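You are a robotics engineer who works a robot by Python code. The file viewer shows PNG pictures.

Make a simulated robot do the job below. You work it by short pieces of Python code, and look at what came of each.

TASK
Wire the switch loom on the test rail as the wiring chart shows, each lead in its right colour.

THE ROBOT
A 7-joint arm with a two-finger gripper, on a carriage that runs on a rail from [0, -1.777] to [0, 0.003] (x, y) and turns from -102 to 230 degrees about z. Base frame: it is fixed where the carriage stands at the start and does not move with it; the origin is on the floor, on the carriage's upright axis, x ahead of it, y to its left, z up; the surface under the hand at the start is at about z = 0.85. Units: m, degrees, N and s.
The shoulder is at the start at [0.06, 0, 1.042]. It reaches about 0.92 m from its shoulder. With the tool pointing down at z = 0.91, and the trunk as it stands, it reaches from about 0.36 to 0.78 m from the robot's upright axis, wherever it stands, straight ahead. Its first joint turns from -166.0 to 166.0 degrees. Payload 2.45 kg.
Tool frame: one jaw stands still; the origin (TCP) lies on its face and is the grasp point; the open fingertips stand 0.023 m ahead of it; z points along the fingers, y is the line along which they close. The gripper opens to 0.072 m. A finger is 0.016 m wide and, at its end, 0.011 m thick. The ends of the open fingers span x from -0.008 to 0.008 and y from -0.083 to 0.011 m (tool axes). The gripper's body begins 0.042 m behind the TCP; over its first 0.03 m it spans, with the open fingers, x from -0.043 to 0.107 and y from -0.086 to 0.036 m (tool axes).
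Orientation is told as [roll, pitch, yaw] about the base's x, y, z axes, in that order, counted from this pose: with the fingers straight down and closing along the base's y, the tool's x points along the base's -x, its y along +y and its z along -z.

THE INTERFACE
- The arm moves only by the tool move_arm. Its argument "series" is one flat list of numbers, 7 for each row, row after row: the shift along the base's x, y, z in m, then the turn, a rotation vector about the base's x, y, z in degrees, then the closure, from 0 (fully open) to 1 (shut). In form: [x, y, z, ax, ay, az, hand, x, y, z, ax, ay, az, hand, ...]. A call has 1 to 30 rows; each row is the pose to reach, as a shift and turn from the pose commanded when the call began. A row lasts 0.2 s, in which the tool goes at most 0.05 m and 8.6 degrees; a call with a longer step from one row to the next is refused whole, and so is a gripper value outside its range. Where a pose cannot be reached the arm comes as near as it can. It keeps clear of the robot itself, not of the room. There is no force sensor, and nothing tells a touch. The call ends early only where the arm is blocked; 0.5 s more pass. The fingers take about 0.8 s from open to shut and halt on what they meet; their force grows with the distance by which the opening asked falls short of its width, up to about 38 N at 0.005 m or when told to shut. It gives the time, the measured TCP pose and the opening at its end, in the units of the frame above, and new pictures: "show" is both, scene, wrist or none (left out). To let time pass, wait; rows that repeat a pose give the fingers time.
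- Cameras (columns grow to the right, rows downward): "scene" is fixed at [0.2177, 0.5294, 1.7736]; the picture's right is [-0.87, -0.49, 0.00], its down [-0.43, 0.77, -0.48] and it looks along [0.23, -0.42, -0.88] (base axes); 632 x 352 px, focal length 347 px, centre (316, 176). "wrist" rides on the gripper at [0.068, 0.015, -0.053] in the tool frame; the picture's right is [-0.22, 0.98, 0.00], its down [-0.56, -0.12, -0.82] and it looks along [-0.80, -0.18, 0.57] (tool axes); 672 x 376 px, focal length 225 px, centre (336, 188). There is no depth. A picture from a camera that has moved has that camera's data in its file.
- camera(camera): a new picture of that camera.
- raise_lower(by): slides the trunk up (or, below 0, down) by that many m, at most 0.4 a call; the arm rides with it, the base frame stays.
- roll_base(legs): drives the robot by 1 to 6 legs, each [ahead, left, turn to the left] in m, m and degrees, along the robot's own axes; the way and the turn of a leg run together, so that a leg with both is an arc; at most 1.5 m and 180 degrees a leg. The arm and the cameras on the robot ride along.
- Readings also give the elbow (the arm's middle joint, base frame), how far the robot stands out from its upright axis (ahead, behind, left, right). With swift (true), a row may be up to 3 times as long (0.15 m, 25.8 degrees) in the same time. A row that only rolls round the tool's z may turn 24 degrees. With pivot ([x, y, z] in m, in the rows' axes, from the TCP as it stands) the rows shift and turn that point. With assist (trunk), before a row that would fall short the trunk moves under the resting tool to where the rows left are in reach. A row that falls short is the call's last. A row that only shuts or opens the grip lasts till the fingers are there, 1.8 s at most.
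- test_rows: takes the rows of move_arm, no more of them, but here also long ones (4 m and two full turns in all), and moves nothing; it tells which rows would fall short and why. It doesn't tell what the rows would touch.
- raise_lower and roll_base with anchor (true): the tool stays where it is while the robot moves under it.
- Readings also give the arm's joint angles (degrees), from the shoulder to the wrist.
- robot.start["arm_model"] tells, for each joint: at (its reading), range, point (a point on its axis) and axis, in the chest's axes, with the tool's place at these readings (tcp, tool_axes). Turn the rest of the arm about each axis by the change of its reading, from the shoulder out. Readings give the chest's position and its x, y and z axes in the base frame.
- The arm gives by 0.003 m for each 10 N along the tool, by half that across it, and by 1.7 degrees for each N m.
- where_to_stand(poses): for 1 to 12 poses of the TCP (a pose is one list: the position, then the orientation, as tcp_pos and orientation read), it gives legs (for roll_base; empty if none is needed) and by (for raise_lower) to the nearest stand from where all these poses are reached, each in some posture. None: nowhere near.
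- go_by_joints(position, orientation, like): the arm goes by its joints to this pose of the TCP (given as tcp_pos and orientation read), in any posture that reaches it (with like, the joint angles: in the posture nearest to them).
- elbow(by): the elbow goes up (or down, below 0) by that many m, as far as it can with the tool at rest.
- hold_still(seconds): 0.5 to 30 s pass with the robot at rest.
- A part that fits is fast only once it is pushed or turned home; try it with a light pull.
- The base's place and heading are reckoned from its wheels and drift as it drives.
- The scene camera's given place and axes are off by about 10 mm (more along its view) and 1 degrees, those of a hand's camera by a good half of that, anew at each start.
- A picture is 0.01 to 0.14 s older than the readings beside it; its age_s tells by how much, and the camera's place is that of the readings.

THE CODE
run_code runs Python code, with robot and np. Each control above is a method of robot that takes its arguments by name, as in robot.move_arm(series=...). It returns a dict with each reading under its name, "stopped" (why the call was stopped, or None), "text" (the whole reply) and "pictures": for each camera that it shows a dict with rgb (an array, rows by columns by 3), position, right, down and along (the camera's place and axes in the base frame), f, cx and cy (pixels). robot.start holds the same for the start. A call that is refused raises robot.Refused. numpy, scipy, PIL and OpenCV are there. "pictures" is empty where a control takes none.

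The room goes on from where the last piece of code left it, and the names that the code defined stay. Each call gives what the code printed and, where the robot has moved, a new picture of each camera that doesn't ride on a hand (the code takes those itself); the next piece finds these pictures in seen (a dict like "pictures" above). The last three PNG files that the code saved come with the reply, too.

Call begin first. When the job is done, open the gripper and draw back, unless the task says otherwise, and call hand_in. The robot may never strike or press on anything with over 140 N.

Request:
begin()

```text
The code runs in /workdir/runs/start0.
t: 0.0
tcp_pos: [0.4338, -0.0885, 1.2344]
orientation: [0.0, -0.1, 0.0]
grip_width: 0.0721
joint angles: [16.0, 2.9, 2.9, 99.1, -28.0, 93.2, -41.0]
elbow: [0.1174, -0.0127, 1.4441]
trunk travel left (down, up): [-0.525, 0.065]
robot x, y, heading: [-0.002, -0.0022, -0.1]
stands out: [0.498, 0.228, 0.226, 1.987]
chest position: [0.0002, -0.0001, 1.0426]
chest axes: [[1.0, 0.0, 0.0], [0.0, 1.0, 0.0], [0.0, 0.0, 1.0]]
at 0 s; pictures: scene
```

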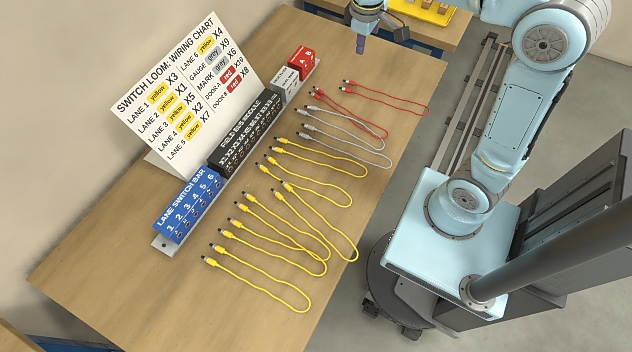

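```python
import numpy as np, cv2
from PIL import Image
print(robot.start.keys())
for k,v in robot.start.items():
    if k!='pictures': print(k, v)
r=robot.camera(camera='wrist')
print(r.keys())
p=r['pictures']['wrist']
print({k:v for k,v in p.items() if k!='rgb'})
Image.fromarray(p['rgb']).resize((1344,752),Image.LANCZOS).save('w.png')
s=robot.start['pictures']['scene']
print({k:v for k,v in s.items() if k!='rgb'})
Image.fromarray(s['rgb'][0:330,90:450]).resize((1440,1320),Image.LANCZOS).save('s.png')
```

```text
dict_keys(['stopped', 'text', 't', 'tcp_pos', 'orientation', 'grip_width', 'joint angles', 'elbow', 'trunk travel left (down, up)', 'robot x, y, heading', 'stands out', 'chest position', 'chest axes', 'pictures', 'arm_model'])
stopped None
text t: 0.0
tcp_pos: [0.4338, -0.0885, 1.2344]
orientation: [0.0, -0.1, 0.0]
grip_width: 0.0721
joint angles: [16.0, 2.9, 2.9, 99.1, -28.0, 93.2, -41.0]
elbow: [0.1174, -0.0127, 1.4441]
trunk travel left (down, up): [-0.525, 0.065]
robot x, y, heading: [-0.002, -0.0022, -0.1]
stands out: [0.498, 0.228, 0.226, 1.987]
chest position: [0.0002, -0.0001, 1.0426]
chest axes: [[1.0, 0.0, 0.0], [0.0, 1.0, 0.0], [0.0, 0.0, 1.0]]
t 0.0
tcp_pos [0.4338, -0.0885, 1.2344]
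orientation [0.0, -0.1, 0.0]
grip_width 0.0721
joint angles [16.0, 2.9, 2.9, 99.1, -28.0, 93.2, -41.0]
elbow [0.1174, -0.0127, 1.4441]
trunk travel left (down, up) [-0.525, 0.065]
robot x, y, heading [-0.002, -0.0022, -0.1]
stands out [0.498, 0.228, 0.226, 1.987]
chest position [0.0002, -0.0001, 1.0426]
chest axes [[1.0, 0.0, 0.0], [0.0, 1.0, 0.0], [0.0, 0.0, 1.0]]
arm_model {'at': [16.02, 2.94, 2.87, 99.05, -28.03, 93.23, -41.01], 'range': [[-164.0, 164.0], [-84.0, 118.0], [-147.0, 147.0], [2.0, 147.0], [-164.0, 164.0], [-164.0, 164.0], [-172.0, 172.0]], 'point': [[0.06, 0.0, -0.1684], [0.06, 0.0, 0.0], [0.066, -0.0017, 0.1216], [0.1172, -0.0144, 0.4034], [0.2238, -0.0394, 0.4193], [0.4337, -0.0883, 0.3735], [0.4337, -0.0883, 0.3035]], 'axis': [[0.0, 0.0, -1.0], [0.276, 0.9612, 0.0], [0.0493, -0.0141, 0.9987], [0.2276, 0.9738, 0.0026], [0.9526, -0.2221, -0.2077], [0.5683, 0.6534, -0.5], [0.0002, 0.0, -1.0]], 'slides': [False, False, False, False, False, False, False], 'tcp': [0.4338, -0.0883, 0.1919], 'tool_axes': [[-1.0, 0.0001, -0.0002], [0.0001, 1.0, 0.0], [0.0002, 0.0, -1.0]]}
dict_keys(['stopped', 'text', 'taken', 'pictures'])
{'position': array([ 0.3637, -0.072 ,  1.2872]), 'right': array([2.180e-01, 9.759e-01, 4.000e-04]), 'down': array([ 0.5591, -0.1252,  0.8196]), 'along': array([ 0.8   , -0.1785, -0.573 ]), 'f': 225.2, 'cx': 336.0, 'cy': 188.0, 'age_s': 0.046}
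{'position': array([0.2177, 0.5294, 1.7736]), 'right': array([-0.8711, -0.4911,  0.    ]), 'down': array([-0.4318,  0.7658, -0.4766]), 'along': array([ 0.234 , -0.4151, -0.8791]), 'f': 347.2, 'cx': 316.0, 'cy': 176.0, 'age_s': 0.103}
at 0 s; pictures: w.png, s.png
```

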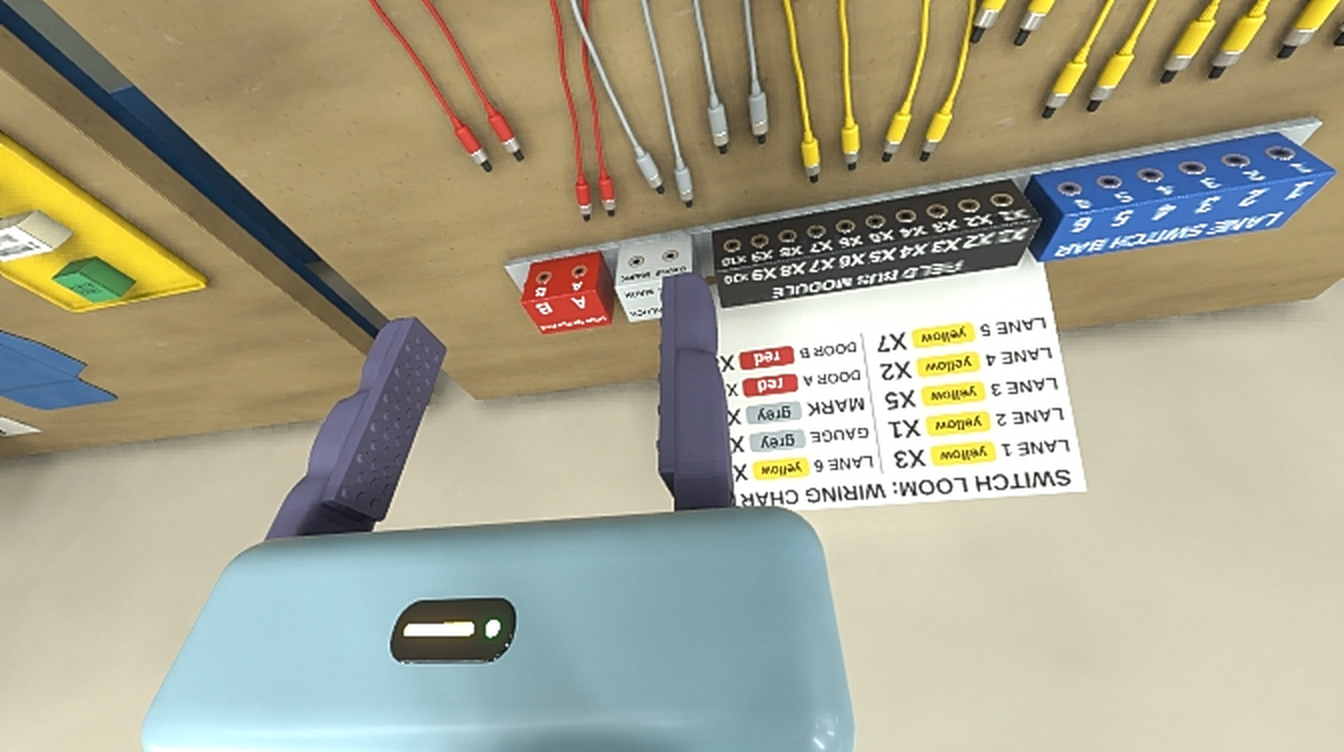

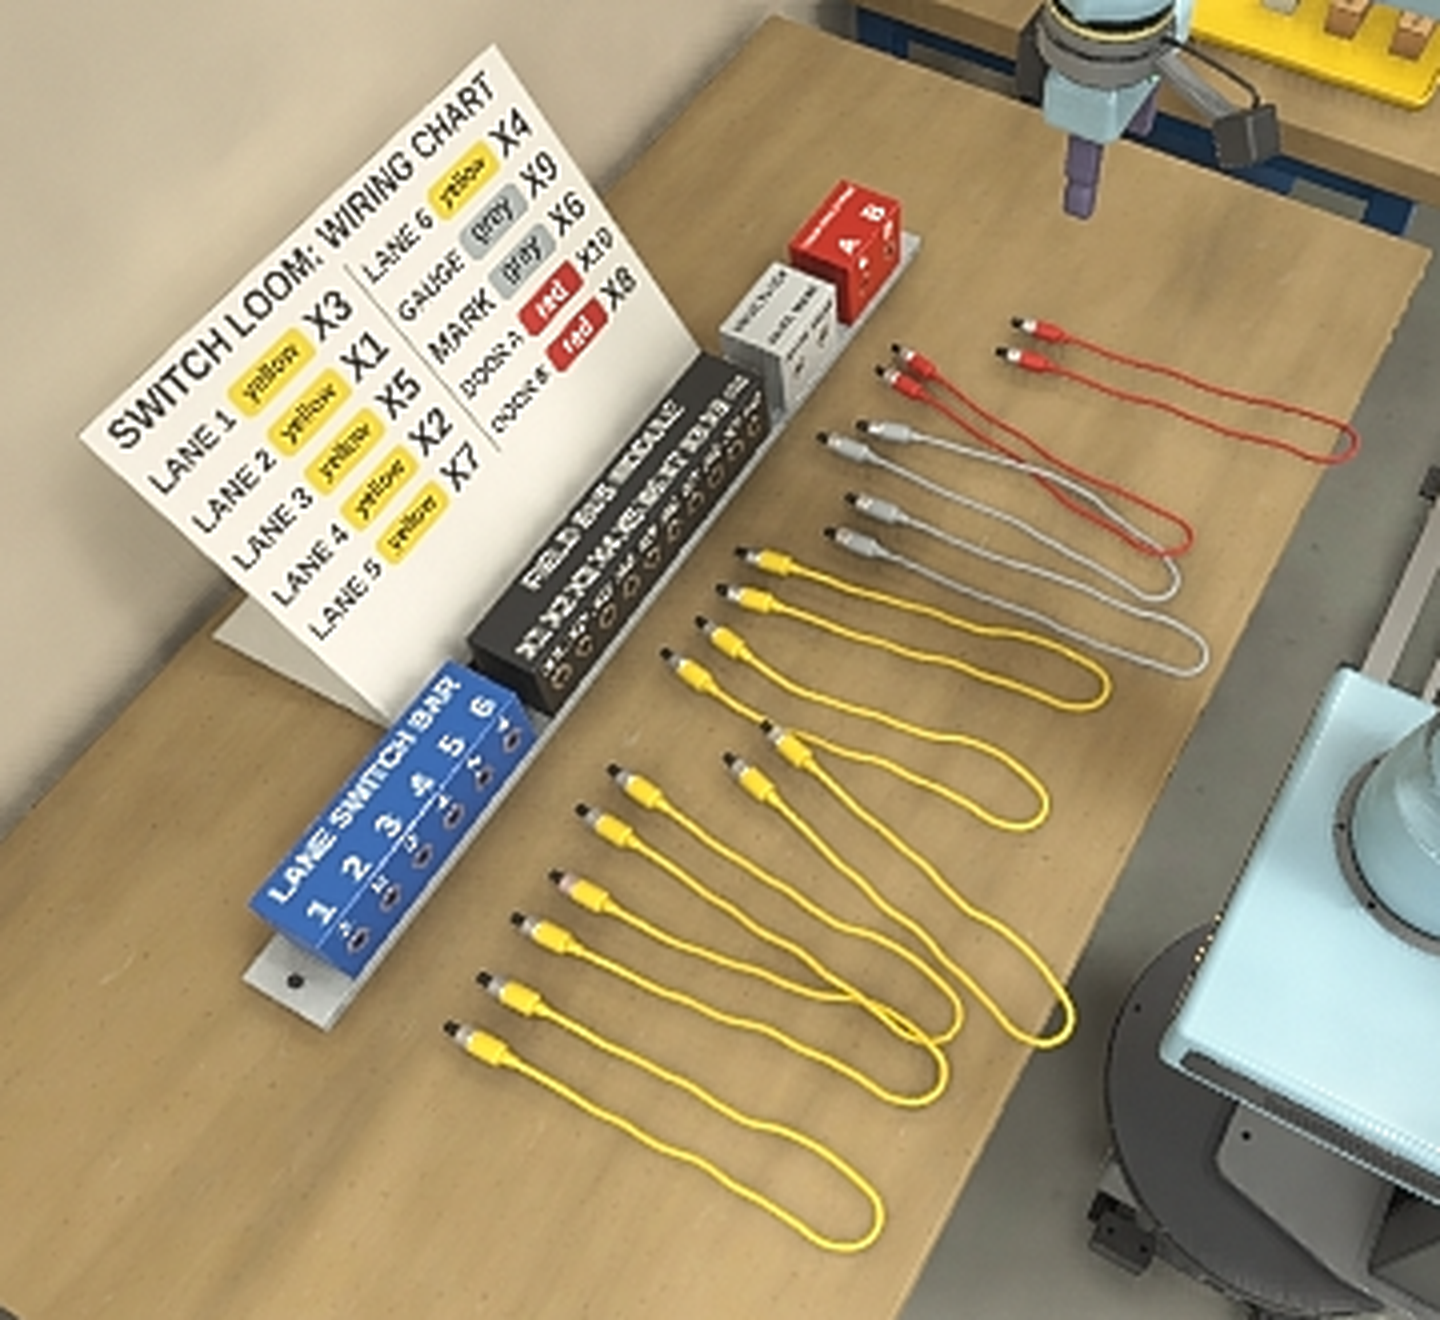

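```python
from scipy.spatial.transform import Rotation as Rot
import time, pickle
R0=np.diag([-1.,1.,-1.])
def ori2R(o): return Rot.from_euler('xyz',o,degrees=True).as_matrix()@R0
def R2ori(R): return Rot.from_matrix(R@R0.T).as_euler('xyz',degrees=True)
def ray(p,u,v):
    d=np.array(p['along'])+(u-p['cx'])/p['f']*np.array(p['right'])+(v-p['cy'])/p['f']*np.array(p['down'])
    return np.array(p['position'],float),d/np.linalg.norm(d)
def onz(p,u,v,z):
    o,d=ray(p,u,v); return o+d*(z-o[2])/d[2]
def proj(p,X):
    X=np.asarray(X,float)-p['position']; z=X@p['along']
    return np.stack([p['cx']+p['f']*(X@p['right'])/z, p['cy']+p['f']*(X@p['down'])/z],-1)
def tri(obs):
    A=np.zeros((3,3));b=np.zeros(3)
    for p,u,v in obs:
        o,d=ray(p,u,v);M=np.eye(3)-np.outer(d,d);A+=M;b+=M@o
    X=np.linalg.solve(A,b)
    return X,[np.round(proj(p,X)-[u,v],1) for p,u,v in obs]
np.set_printoptions(precision=4,suppress=True)
S0=s; W0=p
def sp(u,v): return (90+u/4-0.375,v/4-0.375)
for n,(a,b) in dict(L1=((360,938),(1280,152)),L6=((512,738),(1070,188)),X1=((562,680),(1001,200)),X10=((753,428),(732,245)),B=((890,247),(544,277))).items():
    print(n,tri([(S0,*sp(*a)),(W0,b[0]/2-.25,b[1]/2-.25)]))
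for n,a in dict(p1=(450,1027),p1b=(505,1057),redt=(1015,322),redb=(1060,338),loop1=(850,1248),loopred=(1355,440),tabc=(1428,248),tab2=(900,1310),rail1=(330,1028),rail2=(922,238),chart=(385,722)).items():
    print(n,onz(S0,*sp(*a),0.855))
```

```text
L1 (array([0.7027, 0.4386, 0.8674]), [array([-2.1, -2.1]), array([ 2.5, -4.7])])
L6 (array([0.7039, 0.2643, 0.867 ]), [array([-1.4, -1.6]), array([ 1.2, -3.3])])
X1 (array([0.7052, 0.2039, 0.8626]), [array([-1.7, -2.1]), array([ 1.3, -4.1])])
X10 (array([ 0.7108, -0.077 ,  0.8553]), [array([-0.8, -1.5]), array([ 0.5, -2.4])])
B (array([ 0.7104, -0.3141,  0.8578]), [array([-0.2, -0.8]), array([ 0.3, -1. ])])
p1 [0.6074 0.4581 0.855 ]
p1b [0.5631 0.4562 0.855 ]
redt [ 0.5674 -0.2882  0.855 ]
redb [ 0.5243 -0.2909  0.855 ]
loop1 [0.3041 0.4463 0.855 ]
loopred [ 0.258  -0.3105  0.855 ]
tabc [ 0.2794 -0.5546  0.855 ]
tab2 [0.2595 0.4619 0.855 ]
rail1 [0.6768 0.4981 0.855 ]
rail2 [ 0.6894 -0.3381  0.855 ]
chart [0.7943 0.299  0.855 ]
at 0 s; pictures: none, as the robot has not moved
```

```python
class St: pass
st=St(); st.r=robot.start; st.g=0.0
st.cp=np.array(robot.start['tcp_pos']); st.cR=ori2R(robot.start['orientation'])
def upd(r):
    if 'tcp_pos' in r: st.r=r
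    return r
def P(): return np.array(st.r['tcp_pos'])
def RR(): return ori2R(st.r['orientation'])
def mkrows(wps,step=0.04,astep=7.0,p0=None,R_0=None):
    p0=st.cp if p0 is None else p0; R_0=st.cR if R_0 is None else R_0
    rows=[];p=p0.copy();R=R_0.copy()
    for w in wps:
        q,Q,g=w[:3]; stp=w[3] if len(w)>3 else step
        q=np.array(q,float)
        rv=Rot.from_matrix(Q@R.T).as_rotvec()
        n=max(1,int(np.ceil(max(np.linalg.norm(q-p)/stp,np.degrees(np.linalg.norm(rv))/astep)-1e-6)))
        for i in range(1,n+1):
            pi=p+(q-p)*i/n; Ri=Rot.from_rotvec(rv*i/n).as_matrix()@R
            rows.append((pi,Ri,g))
        p,R=q,Q
    return rows
def flat(rows):
    out=[]
    for pi,Ri,g in rows:
        out+=list(pi-st.cp)+list(Rot.from_matrix(Ri@st.cR.T).as_rotvec(degrees=True))+[g]
    return [float(x) for x in out]
def path(wps,step=0.04,astep=7.0,show=None,quiet=False,**kw):
    rows=mkrows(wps,step,astep)
    while rows:
        ch,rows=rows[:30],rows[30:]
        a=dict(series=flat(ch),**kw)
        if show and not rows: a['show']=show
        r=upd(robot.move_arm(**a))
        st.g=ch[-1][2]
        if r['stopped']:
            print('STOPPED',r['text']); st.cp=P(); st.cR=RR(); return r
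        st.cp,st.cR=ch[-1][0].copy(),ch[-1][1].copy()
    if not quiet: print('at',P(),st.r['orientation'],'w',st.r['grip_width'],'err',np.round((P()-st.cp)*1000,1))
    return r
def go(p=None,o=None,g=None,**kw):
    p=st.cp if p is None else np.array(p,float)
    Q=st.cR if o is None else (ori2R(o) if np.ndim(o)==1 else o)
    return path([(p,Q,st.g if g is None else g)],**kw)
PICS=[]
def snap(name=None,sc=2):
    r=robot.camera(camera='wrist'); p=r['pictures']['wrist']
    p['tcp']=P();p['R']=RR();p['w']=st.r['grip_width'];p['j']=st.r['joint angles']
    PICS.append(p);p['id']=len(PICS)-1
    if name: Image.fromarray(p['rgb']).resize((672*sc,376*sc),Image.LANCZOS).save(name)
    return p
for pos in ([0.68,0.44,0.90],[0.68,0.26,0.90],[0.68,-0.31,0.90],[0.57,0.46,0.876]):
    print(pos, robot.where_to_stand(poses=[pos+[0,0,0]])['text'])
    print(robot.test_rows(series=flat([(np.array(pos),R0,0)]))['text'])
go([0.50,-0.05,1.05],[0,0,0]); p=snap('a.png'); print(st.r['text'])
```

```text
[0.68, 0.44, 0.9] legs: None
by: None
would fall short: row 1 (row 1: the arm is stretched; short by 0.038 m and 0.0 degrees; no clear posture reaches the last pose from here; it does with the tool turned by [21.0, -21.0, 0.0] degrees about the base axes; with assist the robot looks for a place from which the rows are in reach)
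[0.68, 0.26, 0.9] legs: []
by: 0.0
every row is in reach
[0.68, -0.31, 0.9] legs: [[0.0, -0.2251, 0.0]]
by: 0.0
every row is in reach
[0.57, 0.46, 0.876] legs: []
by: 0.0
every row is in reach
at [ 0.496  -0.0493  1.0488] [0.0, -0.1, 0.0] w 0.0721 err [-4.   0.7 -1.2]
t: 1.5
tcp_pos: [0.496, -0.0493, 1.0488]
orientation: [0.0, -0.1, 0.0]
grip_width: 0.0721
joint angles: [10.3, 19.1, 4.8, 111.9, -17.3, 57.4, -19.8]
elbow: [0.2258, -0.0269, 1.4153]
joints allow a turn about the tool's z of: [320.0, -190.0]
trunk travel left (down, up): [-0.525, 0.065]
robot x, y, heading: [-0.002, -0.0022, -0.1]
stands out: [0.552, 0.228, 0.226, 1.987]
chest position: [-0.0001, -0.0001, 1.0426]
chest axes: [[1.0, 0.0, 0.0003], [0.0, 1.0, 0.0], [-0.0003, 0.0, 1.0]]
at 2 s; pictures: scene, a.png
```

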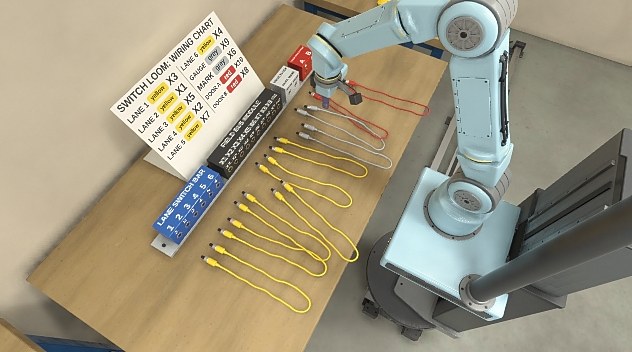

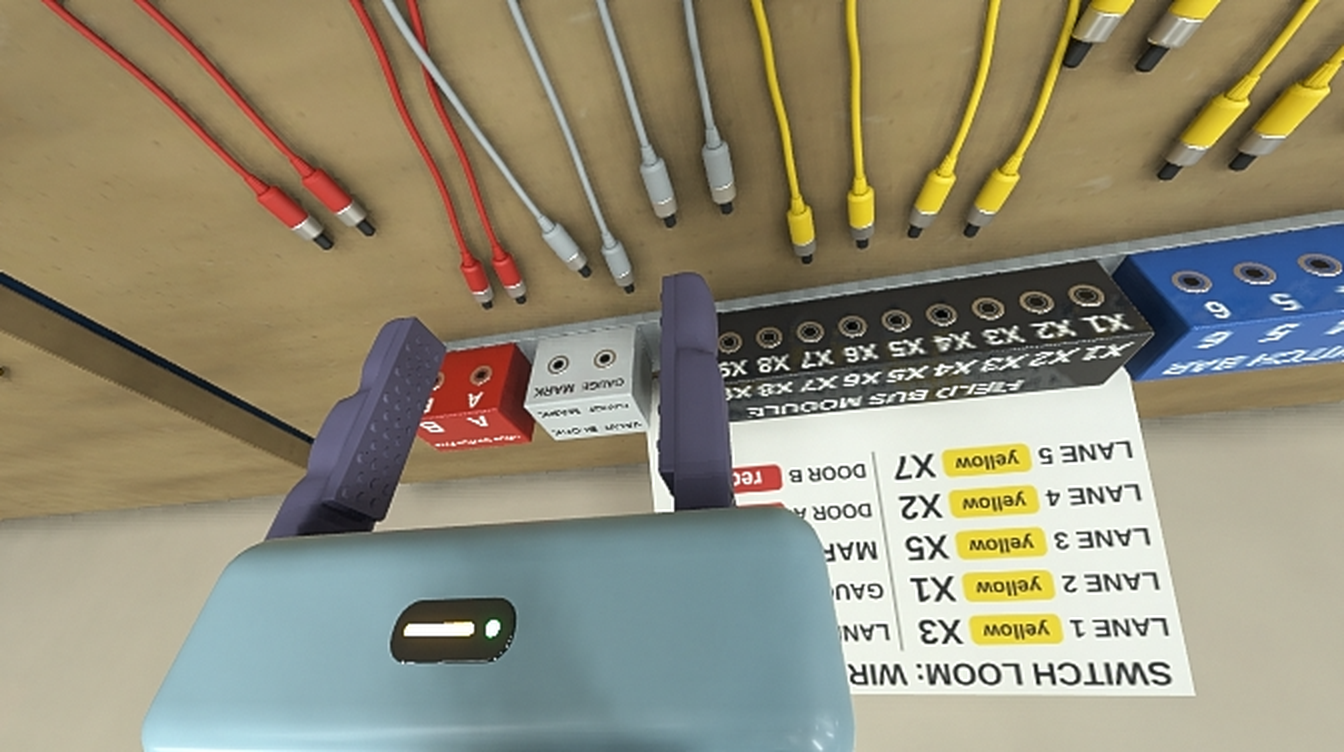

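```python
r=upd(robot.hold_still(seconds=1)); print(P(),r['orientation'])
r=upd(robot.hold_still(seconds=1)); print(P(),r['orientation'])
go([0.55,-0.05,1.0]); 
r=upd(robot.hold_still(seconds=1)); print(P(),r['orientation'])
p=snap('a.png')
go([0.58,0.10,0.96]); 
r=upd(robot.hold_still(seconds=1)); print(P(),r['orientation'])
p=snap('b.png')
print({k:v for k,v in p.items() if k!='rgb'})
```

```text
[ 0.4961 -0.0493  1.0488] [0.0, -0.1, 0.0]
[ 0.4961 -0.0493  1.0488] [0.0, -0.1, 0.0]
at [ 0.5455 -0.0488  1.0011] [0.0, -0.1, 0.0] w 0.0721 err [-4.5  1.2  1.1]
[ 0.5459 -0.0489  1.0011] [0.0, -0.1, 0.0]
at [0.5789 0.1    0.9605] [-0.1, -0.1, -0.1] w 0.0721 err [-1.1 -0.   0.5]
[0.579  0.1    0.9604] [0.0, -0.1, 0.0]
{'position': array([0.5093, 0.1161, 1.0131]), 'right': array([ 0.2182,  0.9759, -0.0013]), 'down': array([ 0.5588, -0.1239,  0.82  ]), 'along': array([ 0.8001, -0.1797, -0.5724]), 'f': 225.2, 'cx': 336.0, 'cy': 188.0, 'age_s': 0.042, 'tcp': array([0.579 , 0.1   , 0.9604]), 'R': array([[-1.    ,  0.    ,  0.0017],
       [ 0.    ,  1.    ,  0.    ],
       [-0.0017,  0.    , -1.    ]]), 'w': 0.0721, 'j': [-7.9, 36.7, 4.3, 98.7, -17.4, 52.2, 0.2], 'id': 2}
at 8 s; pictures: scene, a.png, b.png
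```

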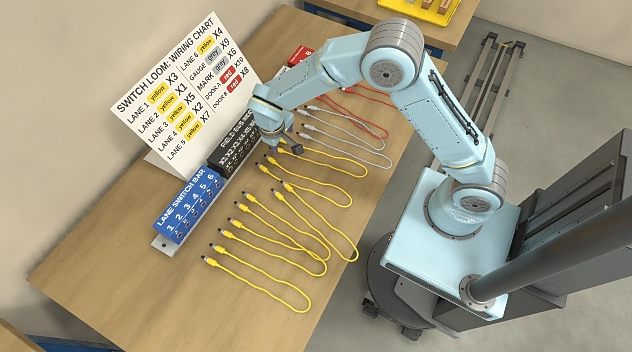

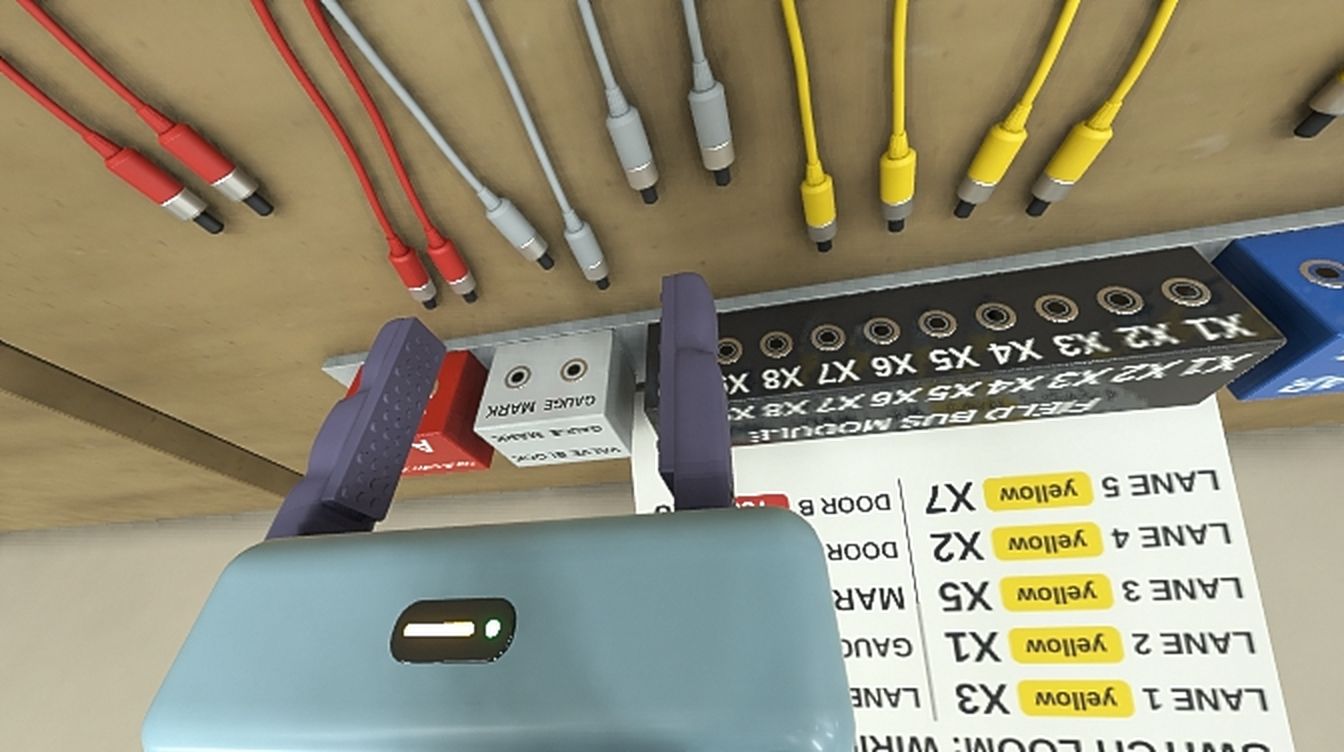

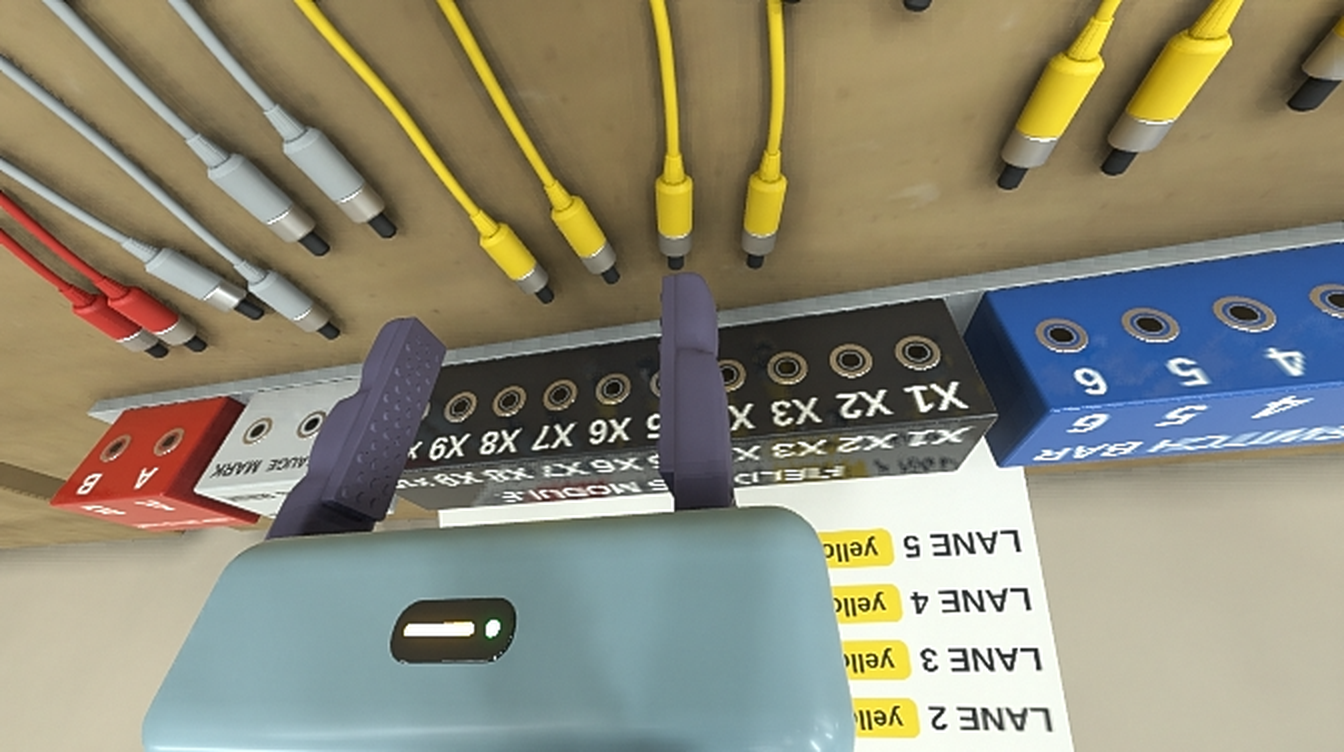

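```python
poses=[([0.60,0.20,0.96],[0,0,0]),([0.60,0.32,0.96],[0,0,0]),([0.60,0.40,0.97],[0,0,10]),([0.56,0.30,1.0],[0,15,25]),([0.60,0.25,1.0],[0,25,-20]),
       ([0.62,0.10,0.98],[15,15,0]),([0.60,0.02,0.96],[-15,0,20]),([0.60,-0.10,0.96],[0,0,0]),([0.60,-0.22,0.96],[0,0,0]),([0.62,-0.28,1.0],[0,20,25]),([0.56,-0.15,1.0],[0,10,-25])]
for q,o in poses:
    go(q,o); upd(robot.hold_still(seconds=0.5)); p=snap()
def sheet(ps,name,cols=2,sc=1):
    ims=[cv2.resize(p['rgb'],None,fx=sc,fy=sc) for p in ps]
    while len(ims)%cols: ims.append(np.zeros_like(ims[0]))
    Image.fromarray(np.vstack([np.hstack(ims[i:i+cols]) for i in range(0,len(ims),cols)])).save(name)
sheet(PICS[3:9],'a.png');sheet(PICS[9:],'b.png')
```

```text
at [0.5972 0.1974 0.9604] [-0.1, -0.1, -0.1] w 0.0721 err [-2.8 -2.6  0.4]
at [0.6005 0.3212 0.9609] [-0.1, -0.1, 0.0] w 0.0721 err [0.5 1.2 0.9]
at [0.5999 0.4012 0.9702] [-0.1, 0.1, 9.7] w 0.0721 err [-0.1  1.2  0.2]
at [0.5611 0.3018 1.0008] [0.2, 15.0, 25.0] w 0.0721 err [1.1 1.8 0.8]
at [0.6012 0.251  0.9987] [0.1, 25.1, -20.0] w 0.0721 err [ 1.2  1.  -1.3]
at [0.6198 0.1041 0.98  ] [15.0, 15.1, -0.1] w 0.0721 err [-0.2  4.1  0. ]
at [0.6008 0.019  0.9589] [-15.0, 0.1, 20.0] w 0.0721 err [ 0.8 -1.  -1.1]
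at [ 0.6    -0.0994  0.9595] [0.0, 0.1, 0.1] w 0.0721 err [ 0.   0.6 -0.5]
at [ 0.5996 -0.2188  0.9596] [0.2, 0.0, 0.1] w 0.0721 err [-0.4  1.2 -0.4]
at [ 0.62   -0.2802  1.0017] [-0.3, 19.8, 24.8] w 0.0721 err [ 0.  -0.2  1.7]
at [ 0.5585 -0.1477  0.9985] [-0.2, 10.1, -25.3] w 0.0721 err [-1.5  2.3 -1.5]
at 28 s; pictures: scene, a.png, b.png
```

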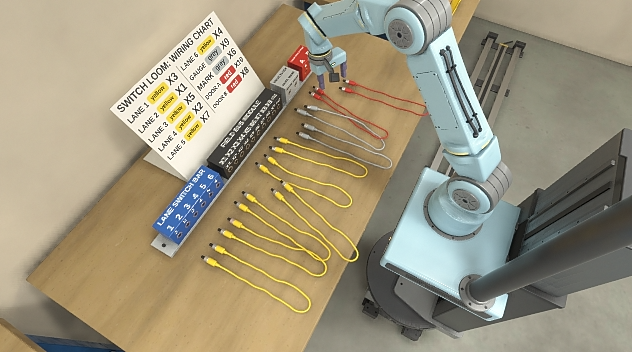

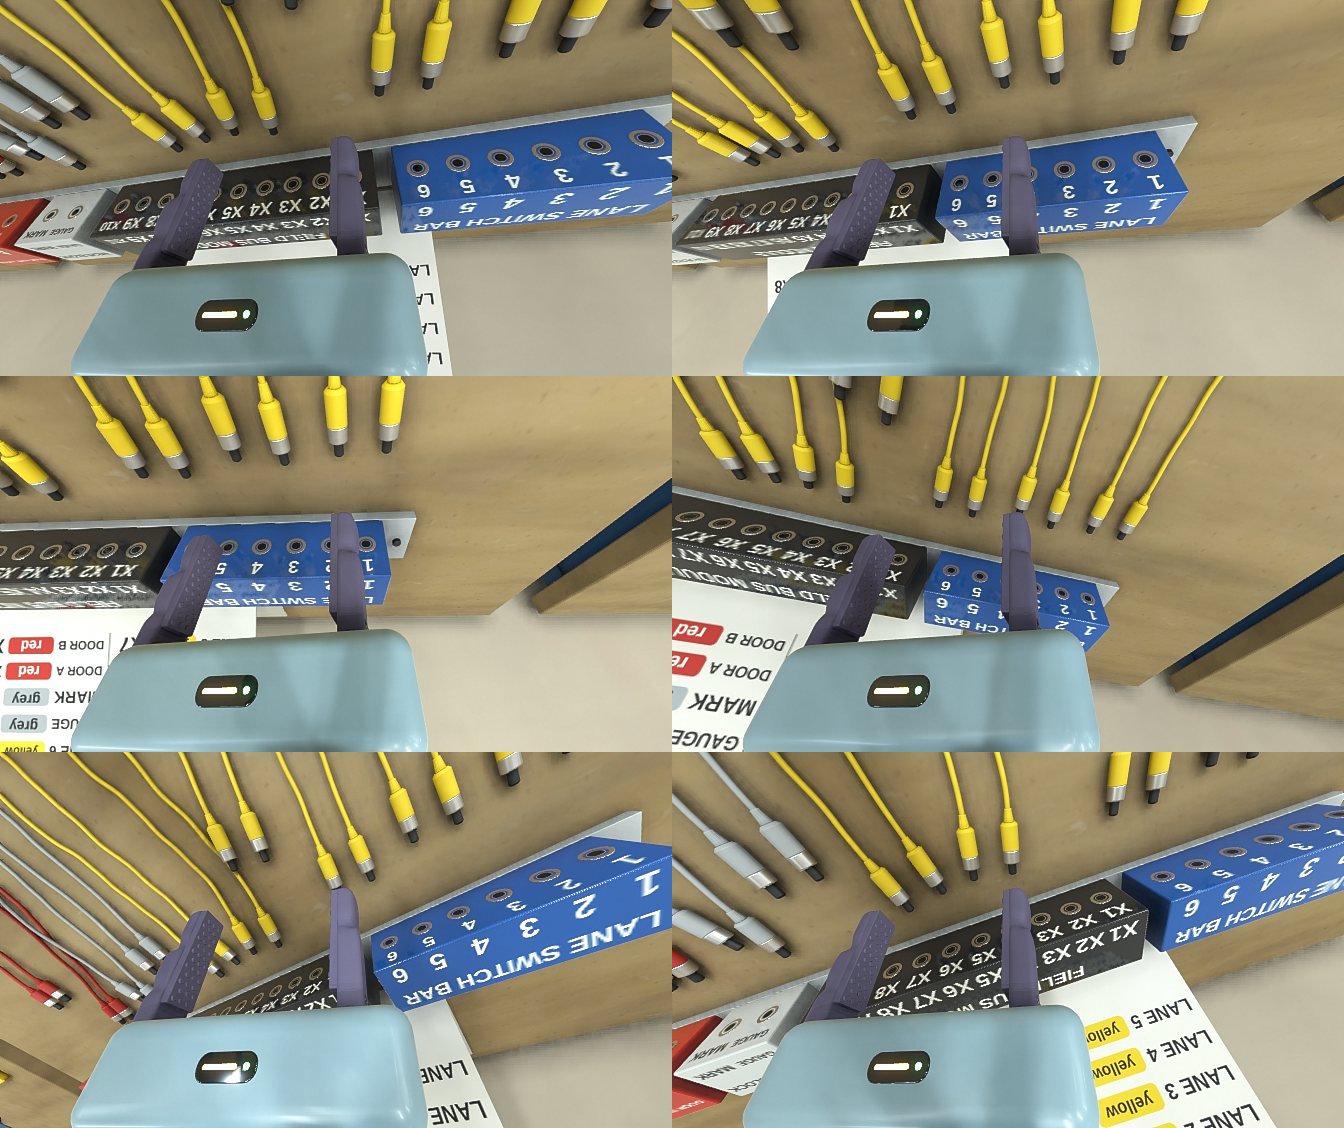

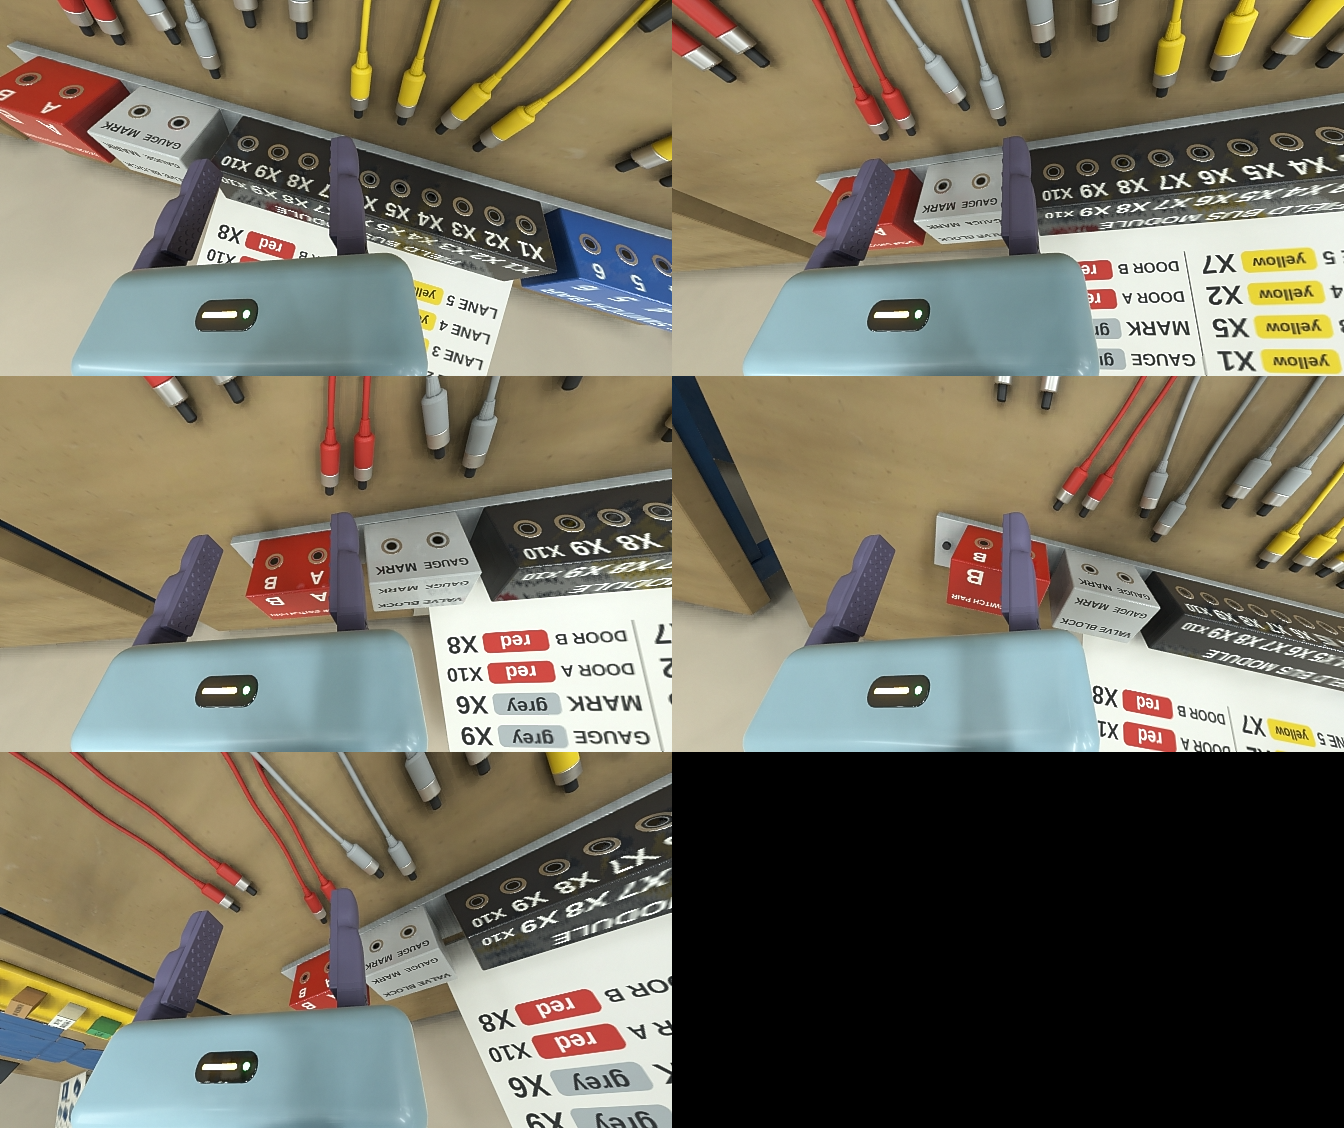

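```python
from scipy.optimize import least_squares
def camR(p): return np.stack([p['right'],p['down'],p['along']],1)
# nominal mount
Ms=[p['R'].T@camR(p) for p in PICS]; ts=[p['R'].T@(p['position']-p['tcp']) for p in PICS]
M0=Rot.from_matrix(np.array(Ms)).mean().as_matrix(); t0=np.mean(ts,0); print(M0,t0,np.std(ts,0))
lab={0:dict(X1=(1086,296),X2=(1036,302),X3=(987,308),X4=(941,314),X5=(895,320),X6=(852,326),X7=(810,331),X8=(768,337),G=(604,358),M=(558,364),A=(481,375),L6=(1191,281),L5=(1255,273),L4=(1320,264)),
1:dict(X1=(1186,292),X2=(1120,300),X3=(1056,308),X4=(995,316),X5=(937,323),X6=(881,330),X7=(827,337),X8=(776,344),G=(574,370),M=(517,377),L6=(1326,273)),
2:dict(X1=(917,353),X2=(851,360),X3=(787,368),X6=(613,388),X7=(560,395),X8=(509,401),X9=(460,407),M=(257,429),A=(169,440),B=(117,447),L6=(1061,335),L5=(1151,324),L4=(1244,314))}
lab={i:{k:(v[0]/2-.25,v[1]/2-.25) for k,v in d.items()} for i,d in lab.items()}
l2={3:dict(L6=(418,168),L5=(458,163),L4=(500,157),L3=(546,151),L2=(594,145),L1=(646,138),X2=(322,180),X3=(292,184),X4=(265,188),X5=(238,191),G=(77,212),M=(55,214)),
4:dict(L1=(1146,159),L2=(1103,164),L3=(1064,170),L5=(992,179),L6=(960,183),X1=(904,190)),
5:dict(L1=(366,544),L3=(296,546),L4=(261,547),L5=(227,547),X1=(136,550),X2=(107,550),X3=(79,551)),
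6:dict(L1=(1088,598),L2=(1062,593),L5=(980,577),L6=(950,571),X7=(690,517),X6=(721,524)),
7:dict(L1=(596,854),L2=(544,876),L3=(499,895),L4=(459,912),L5=(422,928),L6=(389,942)),
8:dict(X1=(1100,896),X2=(1070,908),X3=(1040,919),X5=(980,940),X6=(951,950),X7=(921,961),X8=(892,971),G=(768,1014),M=(731,1027),L6=(1162,875),L5=(1198,863)),
9:dict(B=(29,78),A=(71,91),M=(141,111),G=(179,122),X10=(248,144),X9=(278,152),X8=(309,161),X6=(370,179),X5=(400,188),X4=(431,197),X3=(462,206),X2=(494,215),X1=(526,224),L6=(589,243),L5=(626,254)),
10:dict(M=(943,186),G=(981,181),X10=(1053,172),X9=(1087,167),X8=(1123,162),X7=(1161,158),X6=(1201,153),X5=(1243,147),X4=(1287,142)),
11:dict(B=(274,561),A=(317,556),M=(391,546),G=(437,540),X10=(527,529),X9=(568,523),X8=(612,518)),
12:dict(B=(984,543),M=(1090,569),G=(1125,577),X10=(1187,593)),
13:dict(X10=(477,902),X9=(513,885),X8=(555,867),X7=(602,846),G=(408,932),M=(377,946),B=(305,977))}
for i,d in l2.items(): lab[i]={k:(v[0]%672,v[1]%376) for k,v in d.items()}
names=['L%d'%i for i in range(1,7)]+['X%d'%i for i in range(1,11)]+['G','M','A','B']
CAL=np.zeros(7)
def cal(p,c=None):
    c=CAL if c is None else c
    C=camR(p); q=dict(p)
    q['position']=p['position']+C@c[:3]
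    C2=C@Rot.from_rotvec(c[3:6]).as_matrix()
    q['right'],q['down'],q['along']=C2.T; q['f']=p['f']*(1+c[6]); q['cx']=p['cx']-.5;q['cy']=p['cy']-.5
    return q
def BA(lab,usef=False):
    X0=np.array([tri([(PICS[i],*d[n]) for i,d in lab.items() if n in d])[0] for n in names])
    def res(x):
        c=x[:7].copy(); X=x[7:].reshape(-1,3); out=[]
        for i,d in lab.items():
            q=cal(PICS[i],c); ks=list(d)
            out.append((proj(q,X[[names.index(k) for k in ks]])-np.array([d[k] for k in ks])).ravel())
        out.append([c[6]*(10 if usef else 1e5)])
        return np.concatenate(out)
    s=least_squares(res,np.r_[np.zeros(7),X0.ravel()],x_scale=0.001,loss='soft_l1')
    r=res(s.x); print('rms',r.std(),'cal',s.x[:3]*1000,np.degrees(s.x[3:6]),s.x[6])
    k=0
    for i,d in lab.items():
        rr=r[k:k+2*len(d)].reshape(-1,2);k+=2*len(d);print(i,rr.mean(0).round(2),rr.std(0).round(2))
    return s.x[:7],dict(zip(names,s.x[7:].reshape(-1,3)))
BA(lab,True)
CAL,SK=BA(lab)
for k,v in SK.items(): print(k,v)
```

```text
[[-0.2174 -0.56   -0.7995]
 [ 0.9761 -0.1249 -0.178 ]
 [-0.0002 -0.819   0.5738]] [ 0.0689  0.0165 -0.0535] [0.0006 0.0008 0.0009]
rms 2.4593652793725216 cal [  0.5925   0.6541 -25.7279] [ 0.1471  0.2847 -0.3418] 0.011901355568071674
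0 [ 0.15 -0.07] [0.52 0.29]
1 [ 0.26 -0.08] [0.6 0.2]
2 [0.18 0.54] [1.32 0.43]
3 [-0.21  0.83] [0.83 1.  ]
4 [ 0.03 -0.81] [0.42 0.29]
5 [ 0.12 -0.2 ] [0.68 0.42]
6 [8.98 1.77] [11.74  1.92]
7 [-1.04 -1.13] [0.44 0.39]
8 [-0.5   0.72] [1.59 0.81]
9 [-0.47 -0.32] [0.6  0.41]
10 [-0.54 -0.2 ] [0.53 0.39]
11 [ 0.87 -0.2 ] [0.4  0.28]
12 [-2.7  -0.22] [1.46 0.26]
13 [0.61 0.11] [0.55 0.56]
rms 2.6047365493148176 cal [  0.8957   0.5295 -23.29  ] [ 0.1296  0.2287 -0.3431] 4.103241411413753e-08
0 [-0.13 -0.  ] [0.6  0.27]
1 [ 0.2  -0.07] [0.52 0.2 ]
2 [0.5  0.49] [1.23 0.41]
3 [-0.08  0.79] [0.62 0.96]
4 [-0.02 -0.85] [0.4  0.25]
5 [ 0.18 -0.21] [0.64 0.41]
6 [9.54 1.86] [12.66  2.14]
7 [-0.99 -1.07] [0.55 0.37]
8 [-0.41  0.68] [1.33 0.8 ]
9 [-0.48 -0.28] [0.65 0.42]
10 [-0.54 -0.21] [0.61 0.39]
11 [ 0.95 -0.2 ] [0.46 0.31]
12 [-2.67 -0.29] [1.69 0.25]
13 [0.59 0.11] [0.59 0.58]
L1 [0.6798 0.4293 0.897 ]
L2 [0.6801 0.3951 0.8965]
L3 [0.6798 0.3607 0.8974]
L4 [0.6794 0.3266 0.8965]
L5 [0.6791 0.2926 0.8968]
L6 [0.6796 0.259  0.8961]
X1 [0.6788 0.1985 0.8967]
X2 [0.6788 0.1687 0.8963]
X3 [0.6791 0.1385 0.8963]
X4 [0.6783 0.1085 0.8974]
X5 [0.6777 0.0785 0.8975]
X6 [0.6758 0.048  0.8989]
X7 [0.6756 0.0171 0.8989]
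X8 [ 0.6803 -0.0114  0.8952]
X9 [ 0.6807 -0.0415  0.8948]
X10 [ 0.6808 -0.0712  0.8956]
G [ 0.6799 -0.1416  0.8953]
M [ 0.6805 -0.1817  0.8946]
A [ 0.6802 -0.2528  0.8951]
B [ 0.6793 -0.2959  0.8954]
at 28 s; pictures: none, as the robot has not moved
```

```python
del lab[6]['X7'],lab[6]['X6']
CAL,SK=BA(lab)
def samp(p,uv):
    return cv2.remap(p['rgb'],uv[...,0].astype(np.float32),uv[...,1].astype(np.float32),cv2.INTER_CUBIC,borderMode=cv2.BORDER_CONSTANT)
def patch(q,C,half=0.015,res=0.00025):
    a=np.arange(-half,half+1e-9,res); Y,Z=np.meshgrid(-a,-a)
    X=np.stack([np.full_like(Y,C[0]),C[1]+Y,C[2]+Z],-1)
    return samp(q,proj(q,X))
def onx(p,u,v,x):
    o,d=ray(p,u,v); return o+d*(x-o[0])/d[0]
rows=[]
for i in [2,3,4,9,10,11,7]:
    q=cal(PICS[i]); ims=[patch(q,onx(q,*uv,SK[k][0])) for k,uv in lab[i].items()][:11]
    while len(ims)<11: ims.append(np.zeros_like(ims[0]))
    rows.append(np.hstack(ims))
Image.fromarray(np.vstack(rows)).save('a.png')
```

```text
rms 0.8113581444090445 cal [  1.8793   0.3155 -23.0649] [ 0.1934  0.1196 -0.3308] 2.0331319257601745e-08
0 [0.09 0.01] [0.51 0.3 ]
1 [ 0.33 -0.1 ] [0.47 0.22]
2 [0.8 0.4] [0.59 0.33]
3 [-0.13  0.75] [0.54 0.88]
4 [-0.04 -0.89] [0.36 0.23]
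5 [ 0.37 -0.11] [0.57 0.37]
6 [0.64 0.67] [0.69 0.68]
7 [-0.98 -0.99] [0.57 0.38]
8 [-0.11  0.73] [0.52 0.84]
9 [-0.38 -0.1 ] [0.62 0.38]
10 [-0.9  -0.26] [0.64 0.38]
11 [ 0.9  -0.34] [0.45 0.32]
12 [-2.5  -0.17] [1.71 0.28]
13 [0.39 0.12] [0.48 0.38]
at 28 s; pictures: a.png
```

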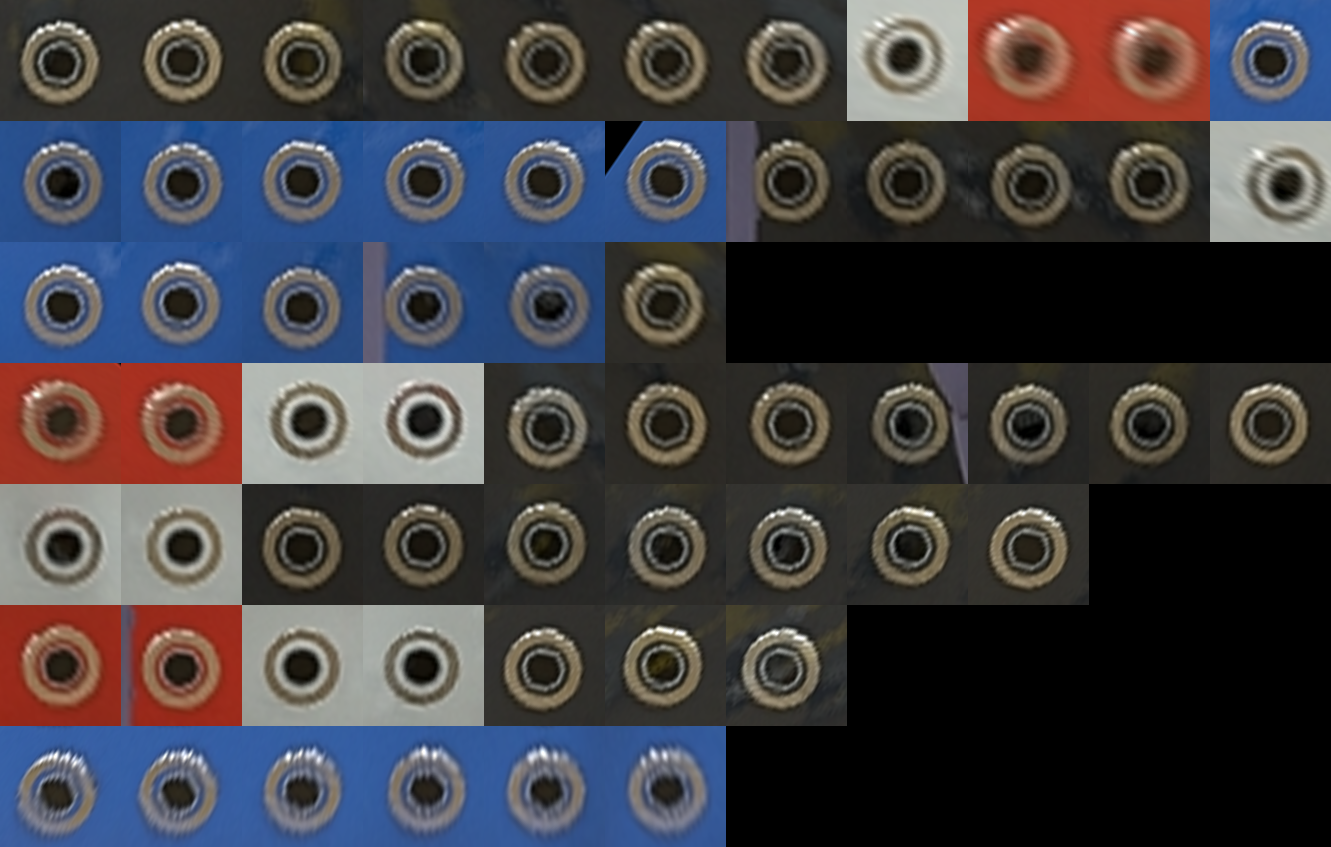

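```python
from scipy.optimize import minimize
def ringfit(q,C,rmax=0.0112,mask=None):
    rs=np.arange(0.002,rmax,0.0004); th=np.linspace(0,2*np.pi,48,endpoint=False)
    img=cv2.GaussianBlur(q['rgb'].astype(np.float32),(0,0),0.6)
    from scipy.ndimage import map_coordinates
    def cost(d):
        X=np.stack([np.full((len(rs),48),C[0]),C[1]+d[0]*1e-3+rs[:,None]*np.cos(th),C[2]+d[1]*1e-3+rs[:,None]*np.sin(th)],-1)
        uv=proj(q,X)
        v=np.stack([map_coordinates(img[...,c],[uv[...,1],uv[...,0]],order=1) for c in range(3)],-1)
        return np.abs(v-np.median(v,1,keepdims=True)).mean()
    best=min(((cost((a,b)),a,b) for a in np.arange(-2,2.1,1) for b in np.arange(-2,2.1,1)))
    s=minimize(cost,best[1:],method='Nelder-Mead',options=dict(xatol=0.02,fatol=0.01,initial_simplex=np.array(best[1:])+np.array([[0,0],[.5,0],[0,.5]])))
    X=np.array([C[0],C[1]+s.x[0]*1e-3,C[2]+s.x[1]*1e-3])
    return X,s.fun
lab2={}
for i,d in lab.items():
    q=cal(PICS[i]); lab2[i]={}
    for k,uv in d.items():
        X,f=ringfit(q,onx(q,*uv,0.68)); lab2[i][k]=tuple(proj(q,X))
def BA2(lab,sp=0.0005,sa=0.1,usef=False,usek=False):
    ids=list(lab); X0=np.array([SK[n] for n in names])
    def res(x):
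        c=x[:7].copy(); k1=x[7]; X=x[8:68].reshape(-1,3); D=x[68:].reshape(-1,6); out=[]
        for j,i in enumerate(ids):
            d=lab[i]; cc=c.copy(); cc[:6]+=D[j]
            q=cal(PICS[i],cc); ks=list(d)
            uv=proj(q,X[[names.index(k) for k in ks]]); n=(uv-[q['cx'],q['cy']])/q['f']
            uv=uv+n*(n**2).sum(1,keepdims=True)*k1*q['f']
            out.append((uv-np.array([d[k] for k in ks])).ravel()/0.25)
        out.append((D/np.r_[[sp]*3,[np.radians(sa)]*3]).ravel())
        out.append([c[6]*(10 if usef else 1e5),k1*(10 if usek else 1e5)])
        return np.concatenate(out)
    s=least_squares(res,np.r_[CAL,0,X0.ravel(),np.zeros(6*len(ids))],x_scale=0.001,loss='soft_l1')
    r=res(s.x); n=sum(2*len(d) for d in lab.values())
    print('cost',s.cost,'rms',r[:n].std()*.25,'cal',s.x[:3]*1000,np.degrees(s.x[3:6]),s.x[6:8])
    D=s.x[68:].reshape(-1,6)
    return s.x[:7],dict(zip(names,s.x[8:68].reshape(-1,3))),D
c_,sk_,D=BA2(lab2,usef=True,usek=True)
print(np.c_[D[:,:3]*1000,np.degrees(D[:,3:])].round(2))
for k,v in sk_.items(): print(k,v)
c2,sk2,D=BA2(lab2)
print(np.c_[D[:,:3]*1000,np.degrees(D[:,3:])].round(2))
for k,v in sk2.items(): print(k,v)
p=PICS[2]
im=cv2.resize(p['rgb'],None,fx=3,fy=3,interpolation=cv2.INTER_CUBIC)
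for c,col in ((np.zeros(7),(255,0,0)),(c2,(0,255,0))):
    q=cal(p,c)
    for y0,y1 in ((0,0.011),(-0.083,-0.072)):
        pts=np.array([[-.008,y0,.023],[.008,y0,.023],[.008,y1,.023],[-.008,y1,.023]])
        uv=proj(q,p['tcp']+pts@p['R'].T)
        cv2.polylines(im,[((uv+.5)*3).astype(np.int32)],True,col,1)
Image.fromarray(im[300:900,300:1300]).save('a.png')
```

```text
cost 99.94175532324277 rms 1.0028034243014867 cal [  1.4864  -0.3637 -24.2398] [-0.0237  0.2052 -0.3097] [0.0027 0.0001]
[[ 0.38 -0.15  0.16  0.01 -0.03 -0.09]
 [ 0.04 -0.06  0.23  0.01  0.04 -0.  ]
 [ 0.08  0.35 -0.03 -0.03  0.08  0.07]
 [ 0.69  0.3   0.49 -0.05 -0.07  0.1 ]
 [-0.27 -0.4   0.08  0.05 -0.03 -0.03]
 [ 0.25  0.04 -0.43 -0.   -0.02 -0.02]
 [ 0.3   0.37  0.03 -0.06  0.05 -0.03]
 [-0.49 -0.79  0.31  0.06 -0.13 -0.06]
 [-0.38  0.59 -0.01 -0.03  0.04 -0.  ]
 [-0.73 -0.19 -0.58  0.01  0.02  0.03]
 [-0.37  0.    0.11  0.01 -0.04  0.03]
 [ 0.3   0.1  -0.73 -0.01  0.1  -0.02]
 [-0.37 -0.28  0.31  0.05 -0.11  0.02]
 [ 0.44  0.01 -0.38  0.    0.06  0.02]]
L1 [0.6785 0.4286 0.8967]
L2 [0.6785 0.3947 0.8967]
L3 [0.6784 0.3607 0.8967]
L4 [0.6786 0.3268 0.8965]
L5 [0.6786 0.2928 0.8964]
L6 [0.6786 0.2588 0.8963]
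X1 [0.6785 0.1989 0.8964]
X2 [0.6785 0.1689 0.8964]
X3 [0.6784 0.1389 0.8964]
X4 [0.6784 0.1089 0.8963]
X5 [0.6784 0.0789 0.8963]
X6 [0.6786 0.0491 0.8961]
X7 [0.6786 0.019  0.896 ]
X8 [ 0.6786 -0.011   0.896 ]
X9 [ 0.6786 -0.041   0.896 ]
X10 [ 0.6786 -0.071   0.8959]
G [ 0.6785 -0.141   0.8958]
M [ 0.6786 -0.1811  0.8956]
A [ 0.6785 -0.2511  0.8956]
B [ 0.6786 -0.2963  0.8954]
cost 100.11001469573047 rms 1.0012692494811928 cal [  1.3376  -0.3758 -23.5182] [-0.0017  0.2209 -0.3085] [ 0. -0.]
[[ 0.39 -0.14  0.35  0.   -0.04 -0.09]
 [ 0.03 -0.06  0.3   0.01  0.04 -0.  ]
 [ 0.09  0.35 -0.05 -0.03  0.09  0.07]
 [ 0.71  0.3   0.45 -0.05 -0.06  0.1 ]
 [-0.26 -0.39  0.05  0.05 -0.03 -0.03]
 [ 0.24  0.04 -0.43 -0.   -0.02 -0.02]
 [ 0.32  0.38  0.09 -0.06  0.05 -0.03]
 [-0.51 -0.74  0.28  0.05 -0.12 -0.06]
 [-0.33  0.6  -0.04 -0.03  0.03 -0.  ]
 [-0.65 -0.22 -0.65  0.01  0.02  0.03]
 [-0.38 -0.01  0.05  0.01 -0.03  0.03]
 [ 0.27  0.08 -0.84 -0.01  0.09 -0.03]
 [-0.4  -0.29  0.31  0.05 -0.12  0.02]
 [ 0.39  0.04 -0.42 -0.    0.07  0.03]]
L1 [0.6784 0.4285 0.8966]
L2 [0.6784 0.3946 0.8966]
L3 [0.6784 0.3606 0.8966]
L4 [0.6786 0.3267 0.8964]
L5 [0.6786 0.2927 0.8963]
L6 [0.6786 0.2588 0.8962]
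X1 [0.6785 0.1989 0.8963]
X2 [0.6785 0.1689 0.8963]
X3 [0.6784 0.1389 0.8963]
X4 [0.6784 0.1088 0.8962]
X5 [0.6784 0.0789 0.8961]
X6 [0.6786 0.049  0.8959]
X7 [0.6787 0.019  0.8958]
X8 [ 0.6787 -0.011   0.8958]
X9 [ 0.6787 -0.041   0.8958]
X10 [ 0.6786 -0.0711  0.8958]
G [ 0.6785 -0.1411  0.8956]
M [ 0.6787 -0.1812  0.8954]
A [ 0.6786 -0.2512  0.8954]
B [ 0.6787 -0.2965  0.8952]
at 28 s; pictures: a.png
```

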